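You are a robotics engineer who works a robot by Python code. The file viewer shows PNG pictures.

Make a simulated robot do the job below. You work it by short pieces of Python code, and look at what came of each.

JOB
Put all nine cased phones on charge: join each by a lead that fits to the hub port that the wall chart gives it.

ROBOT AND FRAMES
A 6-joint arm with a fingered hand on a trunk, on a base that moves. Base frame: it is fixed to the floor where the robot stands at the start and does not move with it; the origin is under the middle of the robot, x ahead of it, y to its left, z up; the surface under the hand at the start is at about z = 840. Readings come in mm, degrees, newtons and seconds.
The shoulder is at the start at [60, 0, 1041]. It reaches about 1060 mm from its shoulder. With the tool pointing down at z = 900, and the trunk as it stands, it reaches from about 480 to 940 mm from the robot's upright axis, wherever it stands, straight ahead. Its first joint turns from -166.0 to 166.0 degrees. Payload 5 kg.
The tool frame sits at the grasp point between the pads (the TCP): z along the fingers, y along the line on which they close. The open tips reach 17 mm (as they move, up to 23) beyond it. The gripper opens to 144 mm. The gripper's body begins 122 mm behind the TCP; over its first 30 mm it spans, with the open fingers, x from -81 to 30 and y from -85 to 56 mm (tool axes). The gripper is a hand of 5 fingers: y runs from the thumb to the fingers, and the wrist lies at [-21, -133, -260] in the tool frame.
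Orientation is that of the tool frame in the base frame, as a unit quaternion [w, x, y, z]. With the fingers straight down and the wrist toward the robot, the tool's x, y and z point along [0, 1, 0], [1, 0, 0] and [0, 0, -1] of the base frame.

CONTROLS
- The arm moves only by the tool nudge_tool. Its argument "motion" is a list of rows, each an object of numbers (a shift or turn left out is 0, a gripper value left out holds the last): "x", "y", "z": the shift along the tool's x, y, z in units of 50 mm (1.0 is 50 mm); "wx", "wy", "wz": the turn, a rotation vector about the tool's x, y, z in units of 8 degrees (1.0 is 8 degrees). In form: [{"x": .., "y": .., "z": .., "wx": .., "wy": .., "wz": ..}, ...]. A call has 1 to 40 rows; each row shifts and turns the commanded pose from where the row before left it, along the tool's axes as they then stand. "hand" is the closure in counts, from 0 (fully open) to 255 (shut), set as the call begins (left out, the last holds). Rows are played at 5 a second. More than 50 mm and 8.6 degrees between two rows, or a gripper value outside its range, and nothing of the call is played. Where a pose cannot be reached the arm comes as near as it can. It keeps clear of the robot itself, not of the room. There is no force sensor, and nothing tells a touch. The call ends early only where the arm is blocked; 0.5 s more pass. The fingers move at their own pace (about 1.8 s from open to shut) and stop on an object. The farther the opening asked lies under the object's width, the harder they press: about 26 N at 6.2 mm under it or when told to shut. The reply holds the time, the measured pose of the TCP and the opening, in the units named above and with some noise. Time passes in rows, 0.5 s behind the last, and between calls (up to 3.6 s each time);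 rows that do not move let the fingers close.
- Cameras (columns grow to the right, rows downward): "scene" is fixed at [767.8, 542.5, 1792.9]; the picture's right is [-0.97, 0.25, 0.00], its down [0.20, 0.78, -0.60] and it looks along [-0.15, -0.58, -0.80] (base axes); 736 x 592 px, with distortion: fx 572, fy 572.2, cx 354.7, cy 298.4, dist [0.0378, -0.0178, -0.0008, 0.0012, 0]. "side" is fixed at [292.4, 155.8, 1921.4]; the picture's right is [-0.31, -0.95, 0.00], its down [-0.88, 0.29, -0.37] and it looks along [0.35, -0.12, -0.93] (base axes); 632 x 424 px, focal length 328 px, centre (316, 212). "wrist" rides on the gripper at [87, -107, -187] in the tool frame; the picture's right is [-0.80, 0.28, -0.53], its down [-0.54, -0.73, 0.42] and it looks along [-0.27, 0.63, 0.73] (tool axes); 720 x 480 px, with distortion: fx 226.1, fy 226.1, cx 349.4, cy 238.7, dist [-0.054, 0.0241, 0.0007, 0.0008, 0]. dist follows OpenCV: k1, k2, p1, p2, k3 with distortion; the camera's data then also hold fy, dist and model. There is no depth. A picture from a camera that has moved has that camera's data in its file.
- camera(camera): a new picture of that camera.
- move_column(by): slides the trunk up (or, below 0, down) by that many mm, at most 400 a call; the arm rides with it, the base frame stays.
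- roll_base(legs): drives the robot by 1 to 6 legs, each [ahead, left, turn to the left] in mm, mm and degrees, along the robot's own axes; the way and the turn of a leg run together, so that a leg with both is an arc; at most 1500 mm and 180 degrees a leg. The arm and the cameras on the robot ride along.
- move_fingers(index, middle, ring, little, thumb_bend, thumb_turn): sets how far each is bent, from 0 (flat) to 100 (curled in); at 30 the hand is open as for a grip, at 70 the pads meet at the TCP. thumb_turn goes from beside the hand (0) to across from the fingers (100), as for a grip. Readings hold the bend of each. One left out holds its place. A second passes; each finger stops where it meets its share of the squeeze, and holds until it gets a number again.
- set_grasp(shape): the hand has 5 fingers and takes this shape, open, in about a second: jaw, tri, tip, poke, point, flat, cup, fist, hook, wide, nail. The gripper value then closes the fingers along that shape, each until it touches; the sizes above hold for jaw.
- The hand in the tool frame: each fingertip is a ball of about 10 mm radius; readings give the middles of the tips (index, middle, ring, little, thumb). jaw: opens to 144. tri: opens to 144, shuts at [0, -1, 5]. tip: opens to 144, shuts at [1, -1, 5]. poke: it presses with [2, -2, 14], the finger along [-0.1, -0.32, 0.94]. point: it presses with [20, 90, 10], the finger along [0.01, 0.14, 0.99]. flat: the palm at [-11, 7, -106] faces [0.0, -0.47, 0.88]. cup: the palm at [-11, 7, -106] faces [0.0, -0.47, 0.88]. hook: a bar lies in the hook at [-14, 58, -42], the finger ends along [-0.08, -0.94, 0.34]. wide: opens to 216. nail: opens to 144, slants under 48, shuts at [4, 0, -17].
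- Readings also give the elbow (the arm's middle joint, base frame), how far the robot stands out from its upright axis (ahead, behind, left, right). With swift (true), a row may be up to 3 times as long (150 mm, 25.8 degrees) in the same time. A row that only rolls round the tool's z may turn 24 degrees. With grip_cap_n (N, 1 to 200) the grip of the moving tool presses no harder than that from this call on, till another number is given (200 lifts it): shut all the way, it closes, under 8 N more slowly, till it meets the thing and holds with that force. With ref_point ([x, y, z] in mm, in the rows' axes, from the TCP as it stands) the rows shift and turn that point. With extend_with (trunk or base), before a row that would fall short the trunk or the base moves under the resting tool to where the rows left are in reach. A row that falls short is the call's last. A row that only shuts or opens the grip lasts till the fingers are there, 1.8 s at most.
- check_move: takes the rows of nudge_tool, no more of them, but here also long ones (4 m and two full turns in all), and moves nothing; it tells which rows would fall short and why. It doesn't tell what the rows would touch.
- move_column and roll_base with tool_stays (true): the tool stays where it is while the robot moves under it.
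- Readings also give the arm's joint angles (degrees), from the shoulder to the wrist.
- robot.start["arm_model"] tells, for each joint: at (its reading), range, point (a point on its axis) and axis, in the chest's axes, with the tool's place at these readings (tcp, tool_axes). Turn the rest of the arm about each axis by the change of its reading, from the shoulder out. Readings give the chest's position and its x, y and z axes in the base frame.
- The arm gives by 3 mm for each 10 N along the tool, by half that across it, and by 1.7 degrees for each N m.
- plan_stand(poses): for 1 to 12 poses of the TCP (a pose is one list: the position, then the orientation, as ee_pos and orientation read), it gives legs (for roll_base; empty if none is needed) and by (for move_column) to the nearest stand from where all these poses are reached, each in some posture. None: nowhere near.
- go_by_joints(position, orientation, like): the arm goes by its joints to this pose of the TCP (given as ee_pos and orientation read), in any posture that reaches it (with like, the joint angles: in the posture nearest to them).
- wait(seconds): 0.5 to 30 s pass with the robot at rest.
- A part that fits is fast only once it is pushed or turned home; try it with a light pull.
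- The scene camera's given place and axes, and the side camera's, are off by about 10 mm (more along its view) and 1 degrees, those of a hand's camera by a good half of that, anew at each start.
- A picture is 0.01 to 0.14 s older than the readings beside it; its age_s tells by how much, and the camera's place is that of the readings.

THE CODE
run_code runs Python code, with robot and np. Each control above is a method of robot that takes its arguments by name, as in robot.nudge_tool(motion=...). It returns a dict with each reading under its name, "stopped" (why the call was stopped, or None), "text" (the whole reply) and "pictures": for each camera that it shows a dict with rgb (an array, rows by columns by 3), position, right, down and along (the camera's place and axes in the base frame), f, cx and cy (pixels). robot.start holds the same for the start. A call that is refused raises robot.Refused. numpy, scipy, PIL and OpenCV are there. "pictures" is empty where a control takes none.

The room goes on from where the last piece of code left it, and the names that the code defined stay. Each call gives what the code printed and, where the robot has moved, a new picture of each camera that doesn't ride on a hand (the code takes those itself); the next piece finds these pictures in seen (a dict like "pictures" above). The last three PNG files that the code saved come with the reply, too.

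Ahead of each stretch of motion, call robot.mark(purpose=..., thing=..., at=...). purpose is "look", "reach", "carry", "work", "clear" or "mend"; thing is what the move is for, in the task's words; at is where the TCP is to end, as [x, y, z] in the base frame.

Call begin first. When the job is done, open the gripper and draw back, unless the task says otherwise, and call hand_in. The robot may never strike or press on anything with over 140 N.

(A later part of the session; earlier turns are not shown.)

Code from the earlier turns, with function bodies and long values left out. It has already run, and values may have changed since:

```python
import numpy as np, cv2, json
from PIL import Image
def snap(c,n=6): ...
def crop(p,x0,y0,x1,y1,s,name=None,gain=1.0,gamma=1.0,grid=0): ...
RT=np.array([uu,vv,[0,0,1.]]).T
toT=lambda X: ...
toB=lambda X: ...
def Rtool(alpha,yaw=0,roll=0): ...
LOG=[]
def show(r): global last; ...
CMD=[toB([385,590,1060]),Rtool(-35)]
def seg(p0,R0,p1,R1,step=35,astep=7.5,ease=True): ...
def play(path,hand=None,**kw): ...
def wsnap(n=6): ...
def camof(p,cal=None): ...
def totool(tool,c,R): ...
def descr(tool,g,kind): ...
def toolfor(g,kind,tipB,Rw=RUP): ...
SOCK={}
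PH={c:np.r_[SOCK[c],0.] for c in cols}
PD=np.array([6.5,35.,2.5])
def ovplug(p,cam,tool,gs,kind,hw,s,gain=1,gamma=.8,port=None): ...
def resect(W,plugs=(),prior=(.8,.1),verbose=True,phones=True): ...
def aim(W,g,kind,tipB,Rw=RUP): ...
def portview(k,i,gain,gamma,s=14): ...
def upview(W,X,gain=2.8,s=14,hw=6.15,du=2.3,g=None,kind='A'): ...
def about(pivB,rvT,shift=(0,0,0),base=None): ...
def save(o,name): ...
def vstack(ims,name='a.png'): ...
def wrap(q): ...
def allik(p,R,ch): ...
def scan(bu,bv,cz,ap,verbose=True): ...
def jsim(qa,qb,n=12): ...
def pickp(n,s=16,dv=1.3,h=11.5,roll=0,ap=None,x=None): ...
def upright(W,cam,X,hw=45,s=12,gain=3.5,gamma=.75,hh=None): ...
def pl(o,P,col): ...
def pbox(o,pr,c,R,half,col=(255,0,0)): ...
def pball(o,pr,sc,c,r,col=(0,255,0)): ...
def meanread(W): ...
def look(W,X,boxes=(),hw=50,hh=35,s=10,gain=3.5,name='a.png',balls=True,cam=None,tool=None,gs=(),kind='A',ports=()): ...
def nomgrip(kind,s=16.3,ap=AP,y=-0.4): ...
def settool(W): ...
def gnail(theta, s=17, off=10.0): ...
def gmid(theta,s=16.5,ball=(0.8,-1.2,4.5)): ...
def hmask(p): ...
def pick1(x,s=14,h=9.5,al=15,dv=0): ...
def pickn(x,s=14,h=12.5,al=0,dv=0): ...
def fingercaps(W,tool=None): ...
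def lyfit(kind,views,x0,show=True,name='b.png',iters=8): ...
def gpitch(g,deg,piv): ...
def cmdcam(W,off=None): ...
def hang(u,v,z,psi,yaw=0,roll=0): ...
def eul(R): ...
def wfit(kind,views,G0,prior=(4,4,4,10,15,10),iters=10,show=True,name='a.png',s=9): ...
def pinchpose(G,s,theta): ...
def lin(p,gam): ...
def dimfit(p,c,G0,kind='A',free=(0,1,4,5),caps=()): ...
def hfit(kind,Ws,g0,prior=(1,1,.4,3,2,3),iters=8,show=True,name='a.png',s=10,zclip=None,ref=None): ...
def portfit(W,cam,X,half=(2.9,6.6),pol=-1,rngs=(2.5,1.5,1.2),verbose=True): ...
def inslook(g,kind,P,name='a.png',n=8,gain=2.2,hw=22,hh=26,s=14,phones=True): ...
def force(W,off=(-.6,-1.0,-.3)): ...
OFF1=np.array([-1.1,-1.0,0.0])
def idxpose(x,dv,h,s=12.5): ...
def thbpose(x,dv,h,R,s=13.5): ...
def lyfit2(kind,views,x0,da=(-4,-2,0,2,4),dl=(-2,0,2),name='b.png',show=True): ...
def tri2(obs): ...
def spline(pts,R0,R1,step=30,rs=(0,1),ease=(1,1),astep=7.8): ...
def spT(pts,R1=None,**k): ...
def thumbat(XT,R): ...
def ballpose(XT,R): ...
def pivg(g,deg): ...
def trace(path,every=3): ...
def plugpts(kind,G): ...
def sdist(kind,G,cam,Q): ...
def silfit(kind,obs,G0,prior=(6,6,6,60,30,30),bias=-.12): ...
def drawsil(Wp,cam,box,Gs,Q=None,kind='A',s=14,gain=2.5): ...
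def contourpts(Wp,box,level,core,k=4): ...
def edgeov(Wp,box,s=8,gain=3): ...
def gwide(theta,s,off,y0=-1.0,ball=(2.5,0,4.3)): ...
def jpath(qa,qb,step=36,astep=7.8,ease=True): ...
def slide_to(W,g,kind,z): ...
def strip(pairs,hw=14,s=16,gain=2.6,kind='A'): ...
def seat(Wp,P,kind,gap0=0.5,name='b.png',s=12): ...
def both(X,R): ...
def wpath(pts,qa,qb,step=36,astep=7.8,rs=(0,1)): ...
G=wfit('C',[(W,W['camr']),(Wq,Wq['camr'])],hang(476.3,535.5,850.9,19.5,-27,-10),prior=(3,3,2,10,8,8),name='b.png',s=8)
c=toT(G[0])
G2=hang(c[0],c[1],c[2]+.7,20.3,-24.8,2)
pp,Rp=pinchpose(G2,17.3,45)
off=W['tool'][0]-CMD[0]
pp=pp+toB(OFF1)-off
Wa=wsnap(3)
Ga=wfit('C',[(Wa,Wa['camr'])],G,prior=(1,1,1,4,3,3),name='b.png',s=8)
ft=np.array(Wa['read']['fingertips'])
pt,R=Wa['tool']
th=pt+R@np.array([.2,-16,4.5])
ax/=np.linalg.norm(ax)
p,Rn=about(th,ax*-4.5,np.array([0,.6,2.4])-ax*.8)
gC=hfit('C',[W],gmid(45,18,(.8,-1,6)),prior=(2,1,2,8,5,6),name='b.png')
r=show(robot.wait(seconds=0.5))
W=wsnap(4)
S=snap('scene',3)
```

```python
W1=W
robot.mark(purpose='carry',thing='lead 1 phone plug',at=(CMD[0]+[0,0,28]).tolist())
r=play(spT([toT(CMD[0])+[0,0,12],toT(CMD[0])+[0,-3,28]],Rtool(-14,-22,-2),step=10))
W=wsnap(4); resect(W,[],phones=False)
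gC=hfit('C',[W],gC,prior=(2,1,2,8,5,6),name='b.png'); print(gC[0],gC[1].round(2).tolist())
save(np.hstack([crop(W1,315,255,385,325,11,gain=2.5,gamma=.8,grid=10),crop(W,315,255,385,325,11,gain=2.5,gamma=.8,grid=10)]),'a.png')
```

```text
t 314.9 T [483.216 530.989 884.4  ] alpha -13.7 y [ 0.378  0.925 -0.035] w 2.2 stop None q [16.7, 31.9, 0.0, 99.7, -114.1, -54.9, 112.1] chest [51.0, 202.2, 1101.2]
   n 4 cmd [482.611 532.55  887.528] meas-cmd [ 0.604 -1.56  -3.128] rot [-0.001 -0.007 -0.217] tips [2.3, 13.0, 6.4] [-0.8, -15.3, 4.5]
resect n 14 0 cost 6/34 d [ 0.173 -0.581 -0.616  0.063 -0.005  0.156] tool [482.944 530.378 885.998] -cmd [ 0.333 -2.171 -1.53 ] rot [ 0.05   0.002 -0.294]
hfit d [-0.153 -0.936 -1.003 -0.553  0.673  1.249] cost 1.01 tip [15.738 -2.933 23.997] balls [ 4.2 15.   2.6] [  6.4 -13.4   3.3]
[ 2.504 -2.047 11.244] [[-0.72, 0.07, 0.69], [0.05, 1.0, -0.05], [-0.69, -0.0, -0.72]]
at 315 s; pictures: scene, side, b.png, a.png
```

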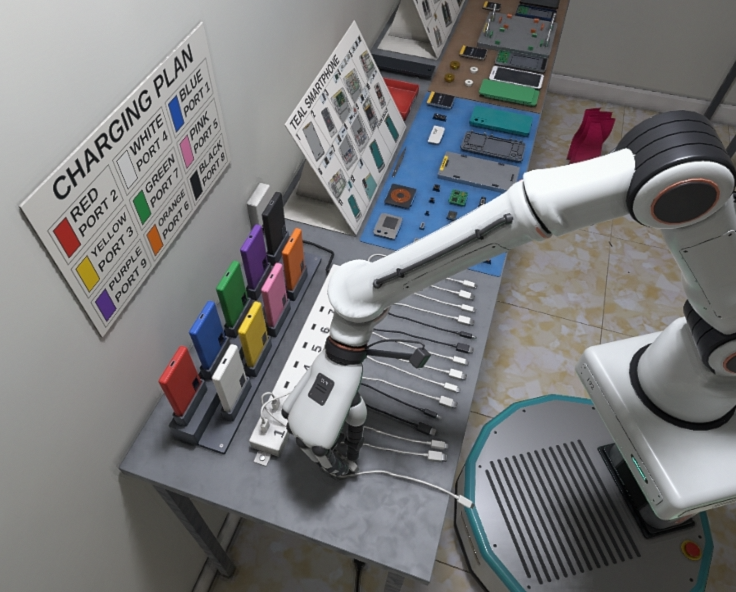

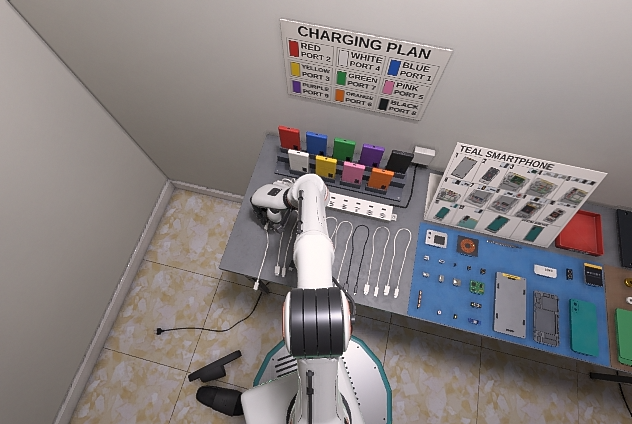

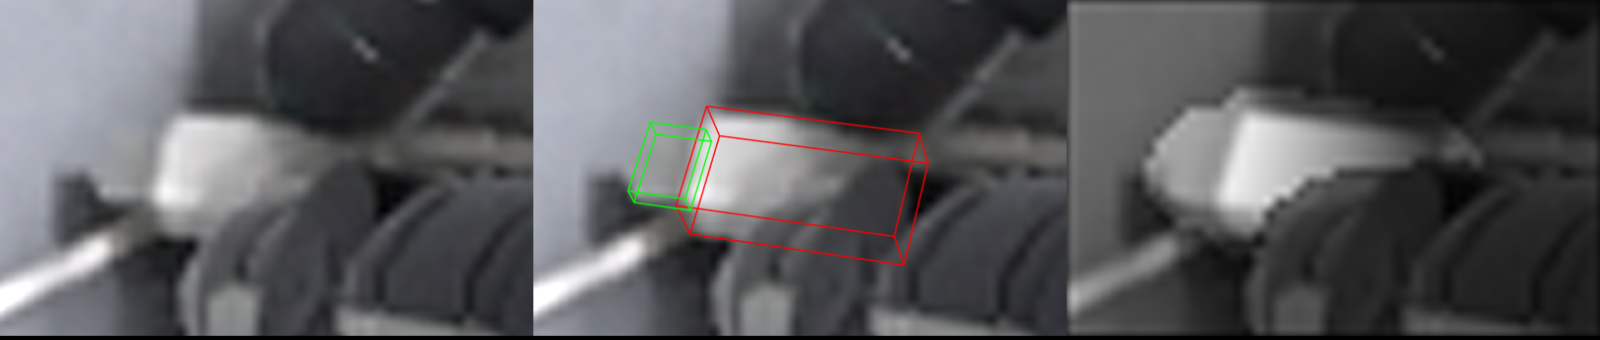

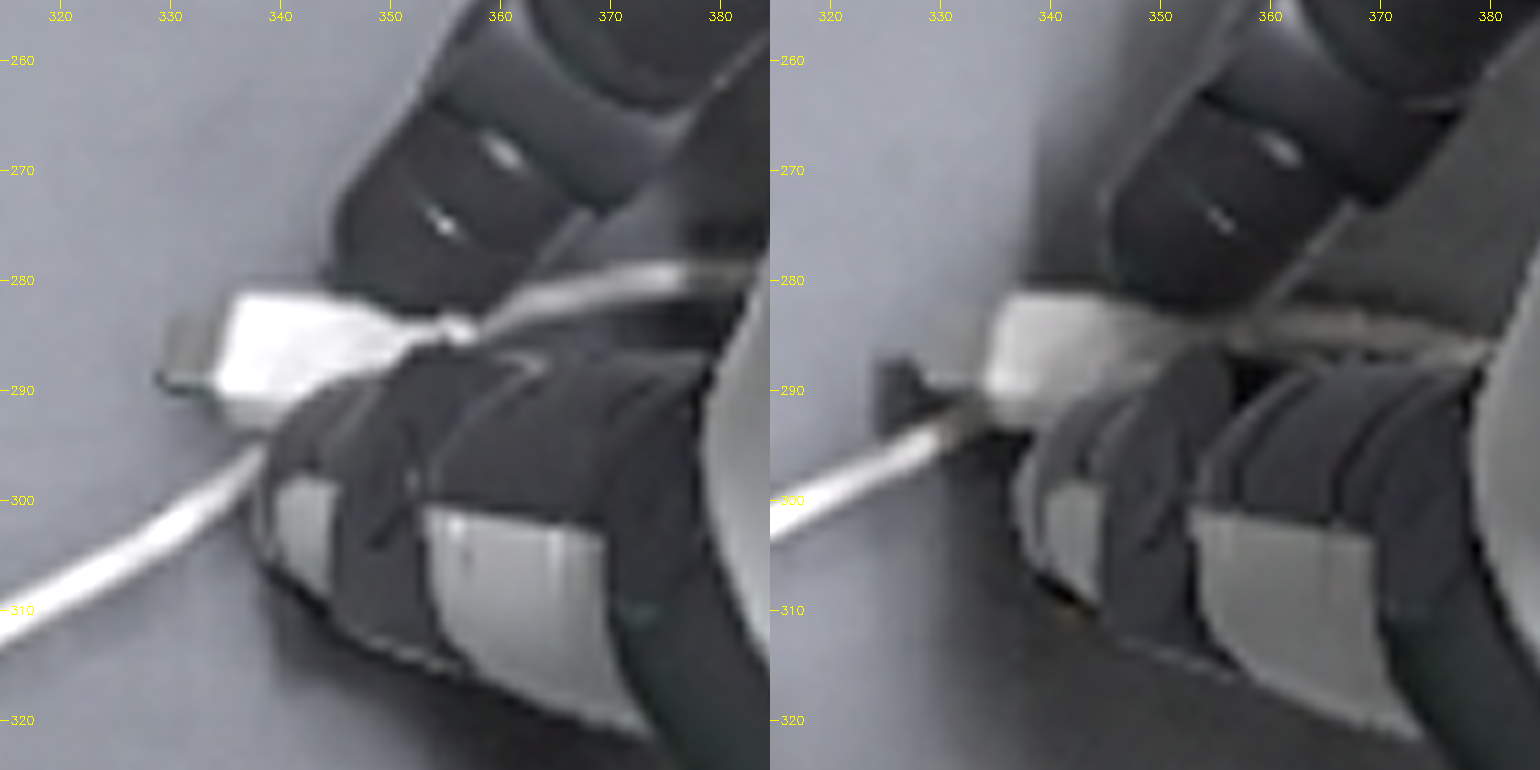

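```python
for i,r_ in enumerate(LOG):
    if r_['shape']=='tip' and r_['gripper_width']<22 and (i==0 or r_['gripper_width']!=LOG[i-1]['gripper_width']):
        f=np.array(r_['fingertips']); print(i,r_['t'],'w',r_['gripper_width'],'D %.1f'%np.linalg.norm(f[0]-f[4]),'bend',r_['bend'][0],r_['bend'][4],r_['bend'][5],f[0],f[4])
```

```text
4 14.1 w 18.6 D 41.6 bend 64.0 65.0 100.0 [ 0.6 20.2  5.6] [  0.1 -21.4   4.7]
5 15.1 w 18.7 D 42.8 bend 64.0 65.0 100.0 [ 0.6 20.2  5.6] [  2.  -22.6   5.5]
6 16.6 w 19.9 D 40.3 bend 64.0 65.0 100.0 [ 0.6 20.2  5.6] [  1.1 -20.    3.4]
7 17.7 w 21.3 D 43.6 bend 64.0 64.0 100.0 [ 0.6 20.2  5.6] [ -1.1 -23.4   4.7]
34 66.3 w 19.2 D 40.5 bend 65.0 64.0 100.0 [ 0.6 18.6  6.5] [  0.  -21.8   3.9]
35 67.5 w 17.8 D 39.3 bend 65.0 65.0 100.0 [ 0.6 18.6  6.5] [ -0.3 -20.7   5. ]
37 68.8 w 11.0 D 29.6 bend 67.0 67.0 100.0 [ 1.2 14.1  5.1] [ -0.7 -15.4   2.9]
38 73.6 w 0.1 D 16.5 bend 68.0 70.0 100.0 [3.  4.3 6.7] [ -2.6 -11.1   4.6]
39 98.5 w 18.2 D 41.0 bend 64.0 65.0 100.0 [ 1.6 19.8  6.5] [ -0.4 -21.1   4. ]
40 99.7 w 12.2 D 33.3 bend 67.0 66.0 100.0 [ 0.7 15.3  4.8] [ -0.1 -18.    4.4]
41 100.3 w 12.4 D 33.4 bend 66.0 66.0 100.0 [ 0.7 15.3  4.8] [ -1.5 -18.    3.2]
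42 101.4 w 12.0 D 31.2 bend 67.0 67.0 100.0 [ 3.  14.   4.6] [ -0.4 -17.    3.1]
43 105.9 w 0.0 D 15.4 bend 70.0 70.0 100.0 [2.3 5.8 6. ] [ 0.3 -9.4  4.6]
44 107.3 w 21.9 D 43.8 bend 63.0 64.0 100.0 [ 0.  21.2  5.5] [ -0.4 -22.6   4.4]
48 116.6 w 3.4 D 34.8 bend 62.0 69.0 100.0 [-0.2 19.1  8. ] [ -0.2 -15.6   5.5]
49 118.3 w 0.1 D 17.5 bend 70.0 71.0 100.0 [2.  7.2 6.4] [ -0.2 -10.    3.8]
65 154.3 w 19.6 D 36.6 bend 69.0 62.0 100.0 [ 2.1 12.7  5.2] [  0.9 -23.8   3.5]
66 155.4 w 16.5 D 35.7 bend 69.0 63.0 100.0 [ 2.1 12.7  5.2] [ -0.1 -22.9   4.7]
70 161.6 w 13.5 D 30.7 bend 67.0 66.0 100.0 [ 1.  13.3  4. ] [ -0.3 -17.4   3.8]
71 163.3 w 13.6 D 31.1 bend 68.0 66.0 100.0 [ 1.8 13.6  4.9] [ -0.3 -17.4   3.8]
73 167.3 w 13.7 D 31.1 bend 68.0 66.0 100.0 [ 1.8 13.6  4.9] [ -0.3 -17.4   3.8]
74 168.5 w 12.8 D 30.8 bend 67.0 67.0 100.0 [ 0.6 14.4  5.3] [  0.2 -16.4   4.7]
77 171.2 w 12.9 D 30.7 bend 67.0 67.0 100.0 [ 0.6 14.4  5.3] [  0.2 -16.3   4.6]
78 172.1 w 13.0 D 29.4 bend 67.0 66.0 100.0 [ 1.3 13.3  4.8] [ -0.2 -16.    2.4]
79 173.0 w 12.9 D 31.1 bend 67.0 66.0 100.0 [ 1.7 14.9  5.3] [  1.5 -16.1   3.5]
80 173.9 w 20.7 D 39.3 bend 65.0 64.0 100.0 [ 1.8 19.   4.9] [  1.3 -20.3   3.4]
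105 240.1 w 21.9 D 45.8 bend 63.0 63.0 100.0 [ 0.9 21.7  6.2] [ -0.2 -24.    3.7]
106 242.5 w 21.8 D 44.2 bend 63.0 64.0 100.0 [ 0.9 21.7  6.2] [  0.2 -22.4   3.7]
108 245.8 w 5.2 D 25.9 bend 69.0 68.0 100.0 [ 1.7 11.6  5.8] [  1.2 -14.2   3.6]
109 249.6 w 6.1 D 25.9 bend 68.0 68.0 100.0 [ 1.7 11.6  5.8] [  0.2 -14.2   4. ]
110 255.0 w 6.2 D 25.9 bend 68.0 68.0 100.0 [ 1.7 11.6  5.8] [  0.2 -14.2   4. ]
111 263.0 w 6.4 D 25.7 bend 69.0 68.0 100.0 [ 1.7 11.6  5.8] [  0.  -14.    4.3]
112 269.8 w 5.5 D 25.7 bend 69.0 68.0 100.0 [ 2.2 11.4  5.3] [  1.  -14.2   4.2]
117 279.2 w 20.3 D 42.8 bend 63.0 64.0 100.0 [ 1.7 21.1  6.5] [  3.4 -21.6   3.8]
118 280.7 w 7.0 D 25.5 bend 69.0 68.0 100.0 [ 2.  11.9  5. ] [  3.1 -13.5   3.5]
119 282.2 w 5.0 D 23.1 bend 69.0 69.0 100.0 [ 1.8 10.8  5.5] [  1.7 -12.2   3.5]
120 288.6 w 3.7 D 23.8 bend 69.0 69.0 100.0 [ 1.8 10.8  5.5] [  3.3 -12.9   4.1]
121 295.4 w 3.3 D 22.8 bend 69.0 69.0 100.0 [ 1.8 10.8  5.5] [  3.9 -11.9   4.4]
123 297.9 w 3.7 D 22.2 bend 69.0 69.0 100.0 [ 1.8 10.3  5.2] [  2.6 -11.9   4.9]
124 298.9 w 3.8 D 22.2 bend 69.0 69.0 100.0 [ 1.8 10.3  5.2] [  2.6 -11.9   4.9]
125 300.2 w 4.4 D 20.9 bend 69.0 69.0 100.0 [ 1.8 10.3  5.2] [  2.9 -10.5   3.5]
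126 301.6 w 4.3 D 21.5 bend 69.0 69.0 100.0 [ 1.8 10.3  5.2] [  2.9 -11.1   3.7]
127 302.7 w 3.9 D 22.3 bend 69.0 69.0 100.0 [ 3.4 10.3  6.2] [  3.9 -11.9   4.4]
128 303.6 w 15.0 D 35.6 bend 66.0 66.0 100.0 [ 2.  17.5  5.7] [  3.6 -18.    4.1]
131 310.5 w 18.0 D 41.6 bend 64.0 65.0 100.0 [ 1.1 20.8  6.5] [  0.2 -20.8   4.7]
132 311.4 w 19.7 D 40.6 bend 64.0 65.0 100.0 [ 1.4 19.5  6.1] [  0.7 -21.    3.5]
133 312.9 w 2.1 D 26.9 bend 67.0 69.0 100.0 [ 0.1 11.5  5.9] [ -0.8 -15.3   4.5]
134 313.5 w 0.9 D 27.6 bend 67.0 69.0 100.0 [ 0.8 12.2  6.5] [ -0.8 -15.3   4.5]
135 314.9 w 2.2 D 28.5 bend 67.0 69.0 100.0 [ 2.3 13.   6.4] [ -0.8 -15.3   4.5]
at 315 s; pictures: none, as the robot has not moved
```

```python
def holdpose(g,G): R=G[1]@g[1].T; return G[0]-R@g[0]-toB(OFF1),R
pe,Re=holdpose(gC,hang(278,574,836,24,0,0)); print(toT(pe),(RT.T@Re).round(2))
pa=spline([CMD[0],toB([430,552,895]),toB([340,570,880]),pe+toB([8,0,14]),pe],CMD[1],Re,step=24,rs=(0,.7))
trace(pa,4)
robot.mark(purpose='carry',thing='lead 1 phone plug',at=pe.tolist())
r=play(pa)
S=snap('scene',2); W=wsnap(3); settool(W); save(crop(S,230,370,500,592,5),'b.png'); save(crop(W,315,255,385,325,11,gain=2.5,gamma=.8,grid=10),'a.png')
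```

```text
[285.406 576.914 845.667] [[-0.94  0.07 -0.34]
 [ 0.07  1.   -0.  ]
 [ 0.34 -0.03 -0.94]]
   0 [473. 537. 890.] [  16.   31.  101. -114.  -55.  112.] e 0.0 s 0.33 step 1
   4 [401. 559. 893.] [  12.   28.  106. -112.  -61.  110.] e 0.0 s 0.36 step 2
   8 [315. 574. 872.] [   7.   25.  115. -109.  -60.  103.] e 0.0 s 0.37 step 3
   11 [285. 577. 846.] [   5.   26.  120. -106.  -56.   97.] e 0.0 s 0.35 step 2
t 317.7 T [287.184 575.949 845.   ] alpha -20.1 y [ 0.066  0.997 -0.027] w 1.1 stop None q [5.1, 26.3, 0.0, 119.1, -105.7, -55.9, 96.6] chest [49.8, 203.1, 1101.4]
   n 12 cmd [285.406 576.914 845.667] meas-cmd [ 1.778 -0.965 -0.667] rot [ 0.092  0.179 -0.037] tips [1.8, 12.8, 6.8] [-0.8, -15.3, 4.5]
at 318 s; pictures: scene, side, b.png, a.png
```

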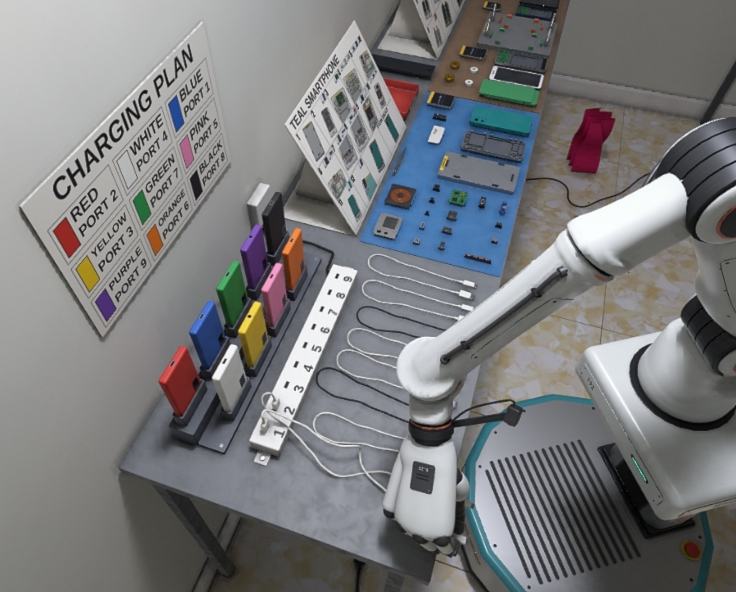

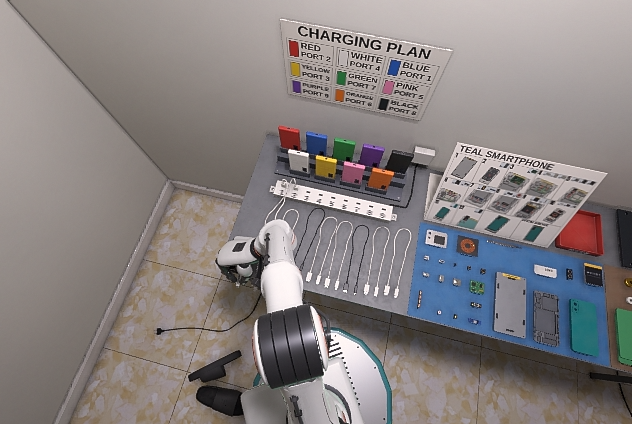

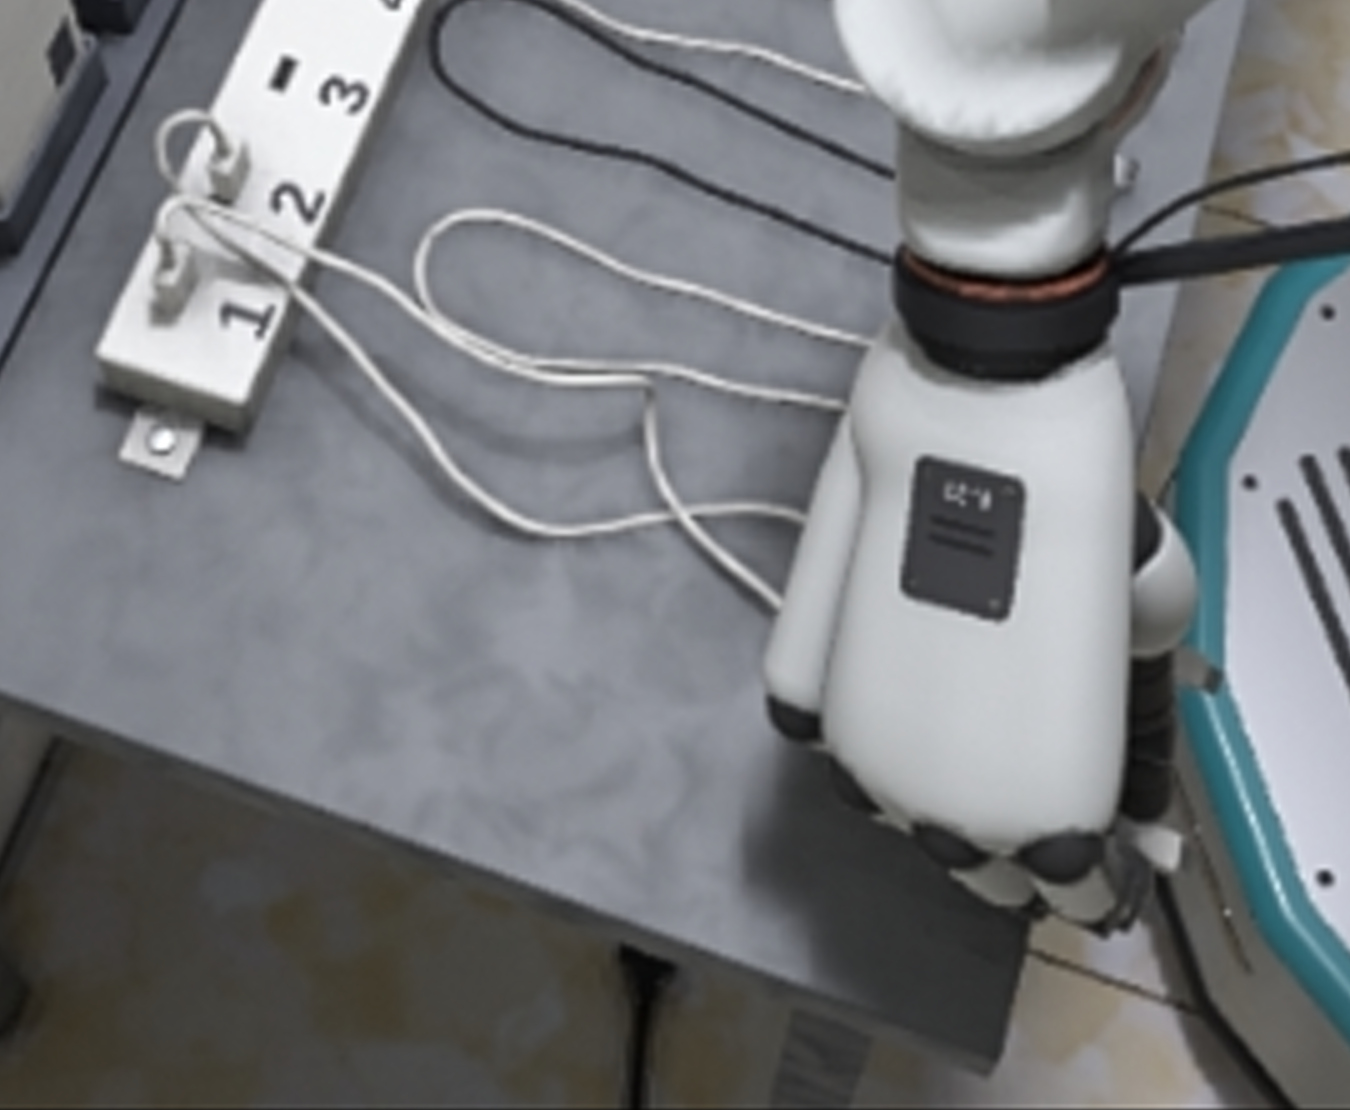

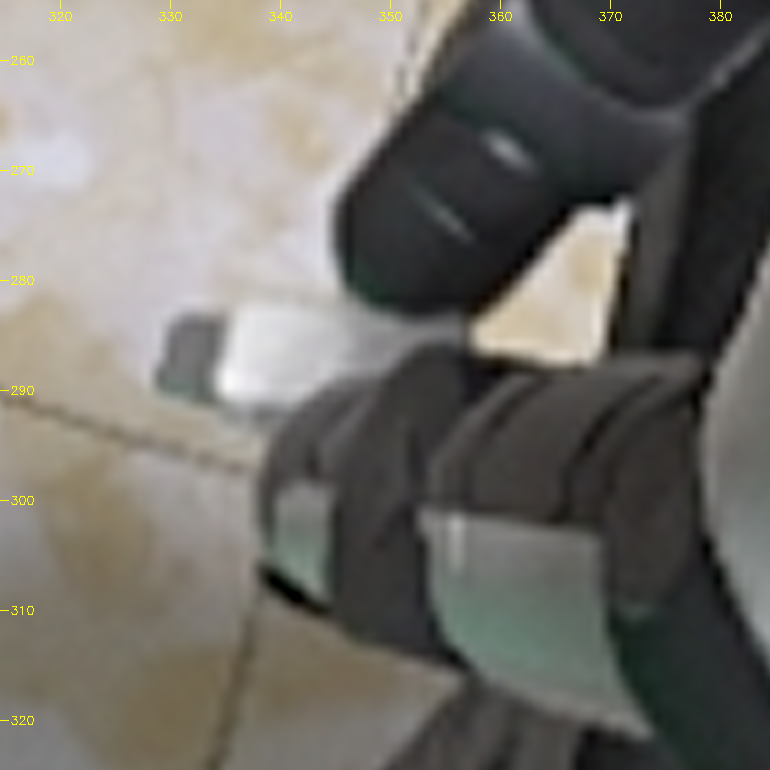

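```python
W1=W
robot.mark(purpose='work',thing='lead 1 phone plug',at=CMD[0].tolist())
r=play([tuple(CMD)]*5,hand=255,grip_cap_n=30); print(r['bend'])
W=wsnap(3); settool(W)
save(np.hstack([crop(W1,315,255,385,325,11,gain=2.5,gamma=.8,grid=10),crop(W,315,255,385,325,11,gain=2.5,gamma=.8,grid=10)]),'a.png')
```

```text
t 318.7 T [287.155 575.811 845.2  ] alpha -20.1 y [ 0.066  0.997 -0.027] w 1.8 stop None q [5.2, 26.2, 0.0, 119.1, -105.7, -55.9, 96.6] chest [49.7, 203.1, 1101.4]
   n 5 cmd [285.406 576.914 845.667] meas-cmd [ 1.749 -1.103 -0.467] rot [ 0.092  0.179 -0.037] tips [1.8, 12.8, 6.8] [-1.1, -13.0, 4.8]
[67.0, 100.0, 100.0, 100.0, 69.0, 100.0]
at 319 s; pictures: scene, side, a.png
```

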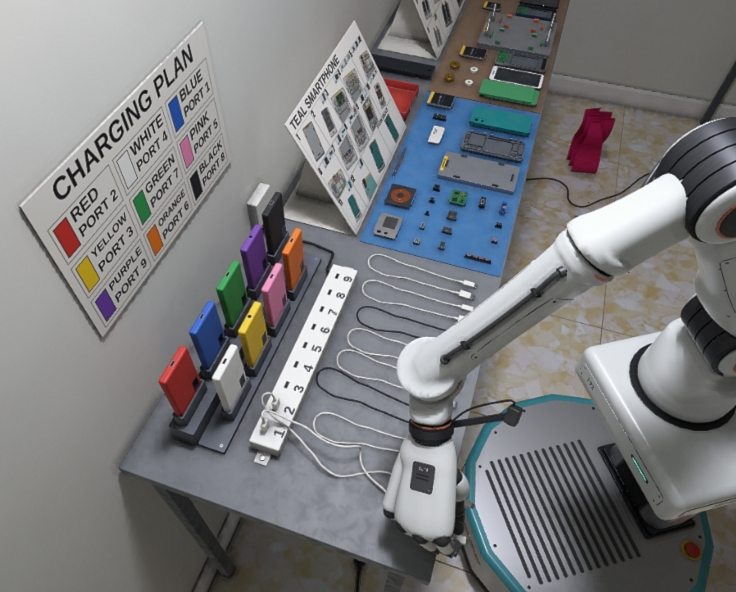

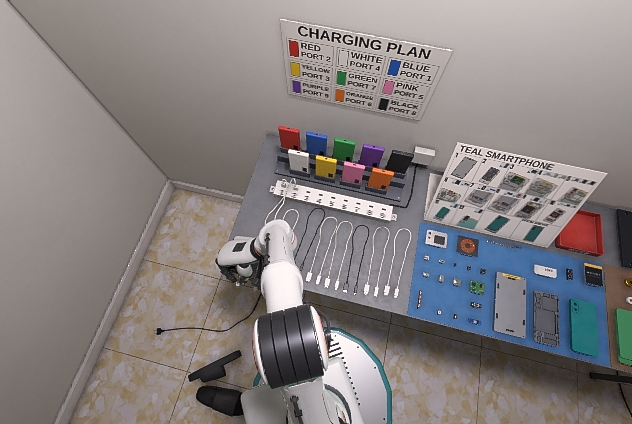

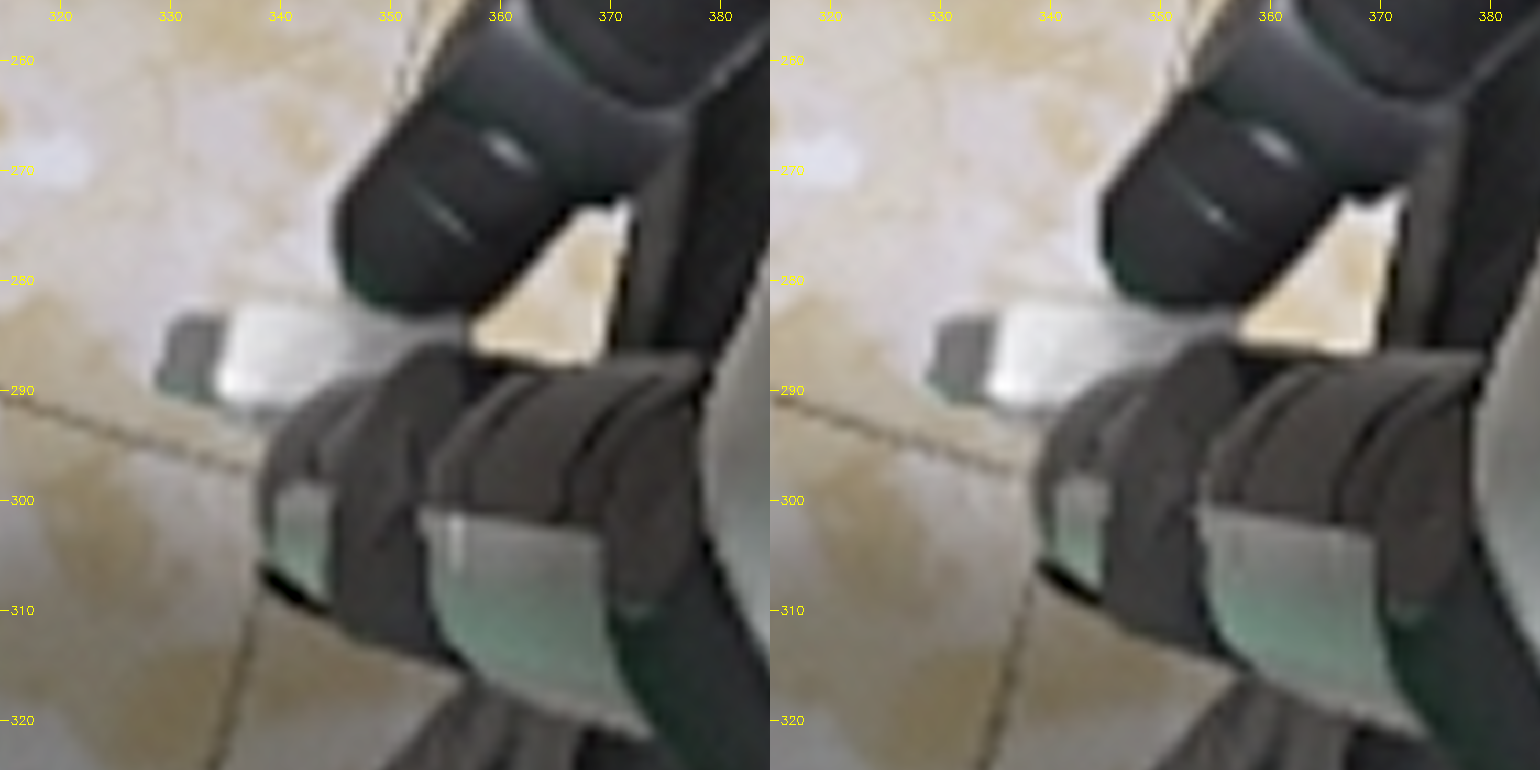

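```python
S=snap('scene',6); resect(W,['A5','C5'],phones=False)
G0=(W['tool'][0]+W['tool'][1]@gC[0],W['tool'][1]@gC[1])
print(toT(G0[0]),eul(G0[1]))
Gs=[]
for k in (-2,0,2.5):
    d=G0[0]-W['camr'].pos; d/=np.linalg.norm(d); Gs.append((G0[0]+d*k,G0[1]))
px=camof(S).proj(G0[0]).ravel(); box=(int(px[0])-20,int(px[1])-18,int(px[0])+20,int(px[1])+18)
save(np.hstack([crop(S,*box,18,gain=1.3),drawsil(S,camof(S),box,Gs,kind='C',s=18,gain=1.1)]),'a.png')
g=hfit('C',[W],gC,prior=(2,1,2,8,5,6),name='b.png'); print(g[0],g[1].round(2).tolist())
print({k:np.round(v,2).tolist() for k,v in PH.items()}); print({k:toT(v).round(1).tolist() for k,v in SOCK.items()} if isinstance(SOCK,dict) else SOCK, PD)
```

```text
resect n 18 0 cost 8/42 d [-0.228  0.166 -0.203 -0.124 -0.06   0.064] tool [286.769 576.243 845.059] -cmd [ 1.362 -0.671 -0.608] rot [ 0.025  0.252 -0.052]
[280.418 574.339 835.419] [23.748 -0.062  0.027]
hfit d [ 0.192  0.055 -0.342 -1.03   0.525  2.643] cost 1.14 tip [15.414 -3.704 23.973] balls [ 4.8 14.5  2.6] [  5.8 -11.5   2.9]
[ 2.133 -1.965 11.357] [[-0.72, 0.09, 0.69], [0.09, 0.99, -0.03], [-0.69, 0.04, -0.73]]
{'red': [769.17, 524.9, 1028.79, 0.19], 'blue': [769.19, 430.81, 1027.8, -0.1], 'green': [768.65, 336.95, 1029.63, 0.1], 'purple': [767.39, 242.82, 1025.38, -2.19], 'black': [768.62, 149.09, 1029.19, 0.14], 'white': [711.16, 477.82, 993.54, -0.52], 'yellow': [710.87, 383.87, 993.59, -0.41], 'pink': [710.34, 290.03, 994.33, -0.57], 'orange': [710.67, 196.12, 993.49, 0.12]}
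{'red': [361.5, 858.9, 1028.6], 'blue': [412.3, 779.7, 1029.0], 'green': [461.9, 700.7, 1030.8], 'purple': [514.0, 621.8, 1029.3], 'white': [337.3, 787.9, 993.5], 'yellow': [388.5, 708.9, 993.8], 'pink': [441.4, 631.1, 993.3], 'orange': [493.2, 552.1, 992.1], 'black': [563.2, 542.4, 1030.8]} [ 7.628 35.012  5.086]
at 319 s; pictures: a.png, b.png
```

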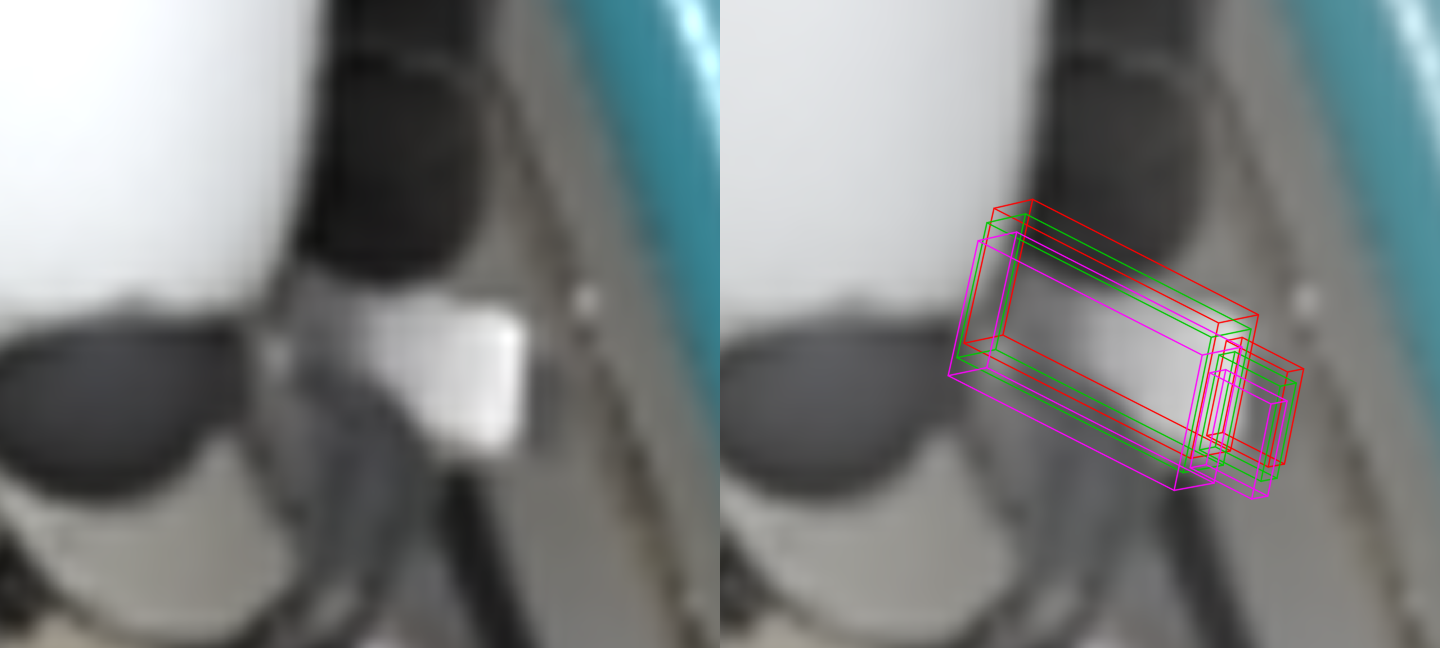

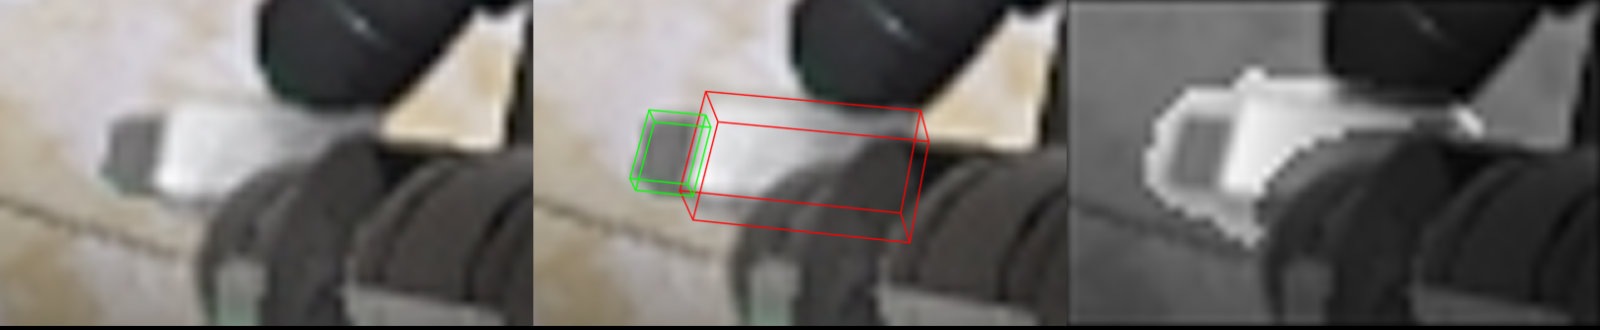

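```python
outs=[]
for ps,yw,ro,k in [(24,8,0,-2),(15,10,0,-2),(30,12,-8,-1),(20,6,8,-3)]:
    d=G0[0]-W['camr'].pos; d/=np.linalg.norm(d); c=toT(G0[0]+d*k)
    G=wfit('C',[(W,W['camr']),(S,camof(S))],hang(c[0],c[1],c[2],ps,yw,ro),prior=(4,4,4,15,15,15),name='b.png',s=8,iters=14)
    g=totool(W['tool'],*G); print('   ',g[0].round(1),g[1].round(2).tolist()); outs.append((G,g,np.array(Image.open('b.png'))))
vstack([o[2] for o in outs],'b.png')
```

```text
wfit C c [280.641 574.543 834.838] psi,yaw,roll [20.515  3.65  -2.998] cost 3.07 sd [0.028 0.031 0.057 0.529 0.304 0.177]
    [ 2.1 -1.8 11.7] [[-0.75, 0.1, 0.65], [0.11, 0.99, -0.02], [-0.65, 0.06, -0.76]]
wfit C c [280.552 574.594 834.829] psi,yaw,roll [19.882  3.52  -0.005] cost 3.06 sd [0.023 0.029 0.058 0.482 0.295 0.166]
    [ 2.2 -1.8 11.8] [[-0.76, 0.13, 0.64], [0.11, 0.99, -0.07], [-0.64, 0.02, -0.77]]
wfit C c [280.381 575.261 836.247] psi,yaw,roll [26.587  8.238 -3.404] cost 3.10 sd [0.034 0.03  0.053 0.377 0.252 0.134]
    [ 2.9 -1.2 10.5] [[-0.67, 0.16, 0.73], [0.17, 0.98, -0.06], [-0.73, 0.09, -0.68]]
wfit C c [280.608 574.407 835.187] psi,yaw,roll [21.937  3.086 -1.848] cost 3.25 sd [0.028 0.029 0.055 0.533 0.278 0.173]
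    [ 2.3 -2.  11.4] [[-0.74, 0.1, 0.67], [0.1, 0.99, -0.04], [-0.67, 0.04, -0.74]]
at 319 s; pictures: b.png
```

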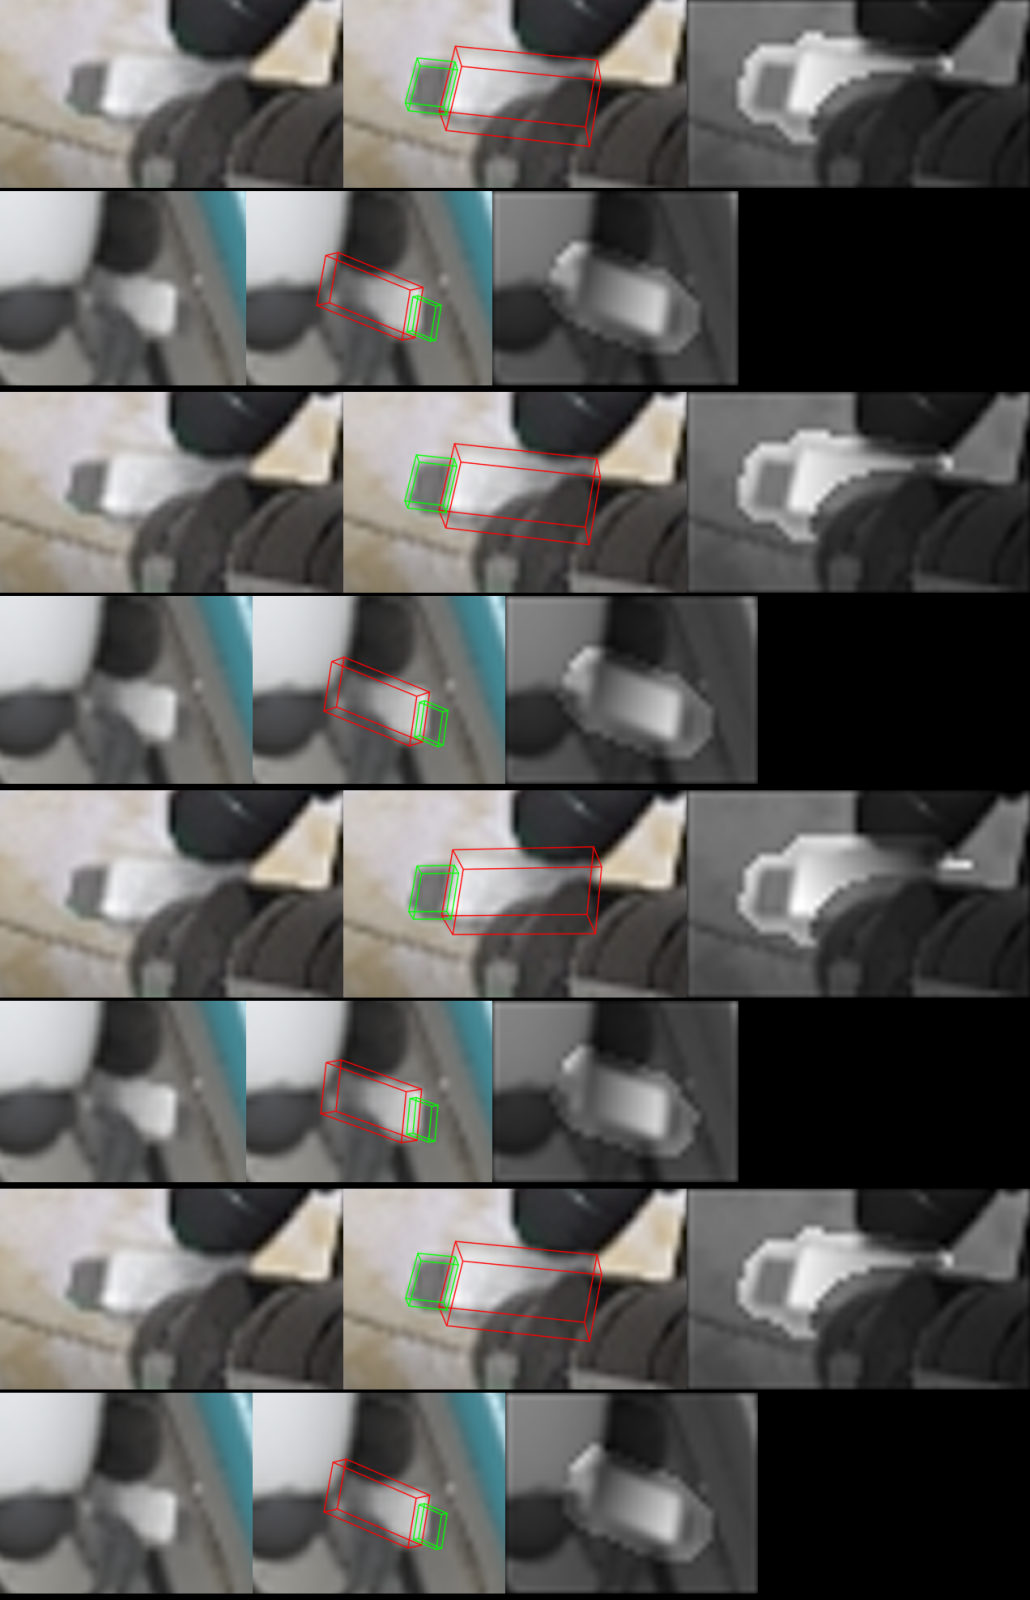

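```python
print(SOCK)
gC=outs[2][1]
SK={c:toB([769.0 if PH[c][0]>740 else 710.9,PH[c][1],1029.0 if PH[c][0]>740 else 993.6]) for c in PH}
pi_,Ri=toolfor(gC,'C',SK['blue']+[0,0,15]); pi_=pi_-toB(OFF1); print(toT(pi_),(RT.T@Ri).round(2))
pa=spline([CMD[0],toB([300,577,885]),toB([420,575,980]),toB([600,535,1085]),toB([730,460,1105]),pi_],CMD[1],Ri,step=34,rs=(.1,.85))
trace(pa,4)
robot.mark(purpose='carry',thing='lead 1 phone plug',at=pi_.tolist())
r=play(pa)
S=snap('scene',4); W=wsnap(6); resect(W,[]); save(crop(S,130,250,400,500,5),'b.png'); save(crop(W,130,140,480,440,4,gain=1.8,gamma=.8),'c.png')
descr(W['tool'],gC,'C')
_=look(W,SK['blue']+[0,0,16],[],hw=26,hh=32,s=13,gs=[gC],kind='C',tool=W['tool'],cam=W['camr'],balls=False,ports=[SK['blue']],gain=2.2)
```

```text
{'red': array([ 769.94 ,  524.993, 1028.584]), 'blue': array([ 769.624,  430.881, 1029.04 ]), 'green': array([ 768.336,  337.598, 1030.807]), 'purple': array([ 769.242,  243.063, 1029.263]), 'white': array([711.08 , 478.476, 993.499]), 'yellow': array([711.197, 384.296, 993.759]), 'pink': array([713.329, 290.269, 993.264]), 'orange': array([713.908, 195.796, 992.138]), 'black': array([ 767.477,  149.604, 1030.807])}
[ 765.117  431.574 1072.123] [[-0.73  0.06  0.68]
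 [ 0.16  0.98  0.09]
 [-0.67  0.17 -0.73]]
   0 [289. 577. 859.] [   5.   25.  119. -107.  -57.   99.] e 0.0 s 0.36 step 2
   4 [338. 577. 924.] [   7.   20.  112. -112.  -62.  108.] e 0.0 s 0.38 step 2
   8 [436. 574. 990.] [  10.   16.  106. -117.  -57.  104.] e 0.0 s 0.35 step 2
   12 [ 547.  554. 1059.] [  13.   14.  101. -117.  -47.   88.] e 0.0 s 0.28 step 5
   16 [ 654.  508. 1104.] [  20.   17.   96. -104.  -41.   62.] e 0.0 s 0.23 step 7
   20 [ 737.  455. 1101.] [ 26.  27.  86. -96. -45.  52.] e 0.0 s 0.24 step 3
   23 [ 765.  432. 1072.] [ 29.  32.  81. -95. -47.  49.] e 0.0 s 0.25 step 1
t 324.7 T [ 767.43   430.873 1071.9  ] alpha 43.3 y [0.064 0.982 0.175] w 0.1 stop None q [28.6, 32.2, 0.0, 81.2, -94.5, -46.4, 49.3] chest [50.7, 202.8, 1100.7]
   n 24 cmd [ 765.117  431.574 1072.123] meas-cmd [ 2.313 -0.701 -0.223] rot [ 0.073 -0.013 -0.246] tips [3.8, 4.0, 3.9] [-8.1, -4.8, 0.8]
resect n 4 6 cost 54/205 d [ 0.969  0.295  0.084  0.005 -0.15  -0.01 ] tool [ 765.943  430.898 1071.876] -cmd [ 0.825 -0.676 -0.247] rot [-0.051  0.088 -0.174]
   centre [ 770.911  431.114 1062.145] tip [ 770.883  431.098 1043.745] axis [  0.2   0.1 100. ] wide [  0.3 100.   -0.1]
at 325 s; pictures: scene, side, b.png, c.png, a.png
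```

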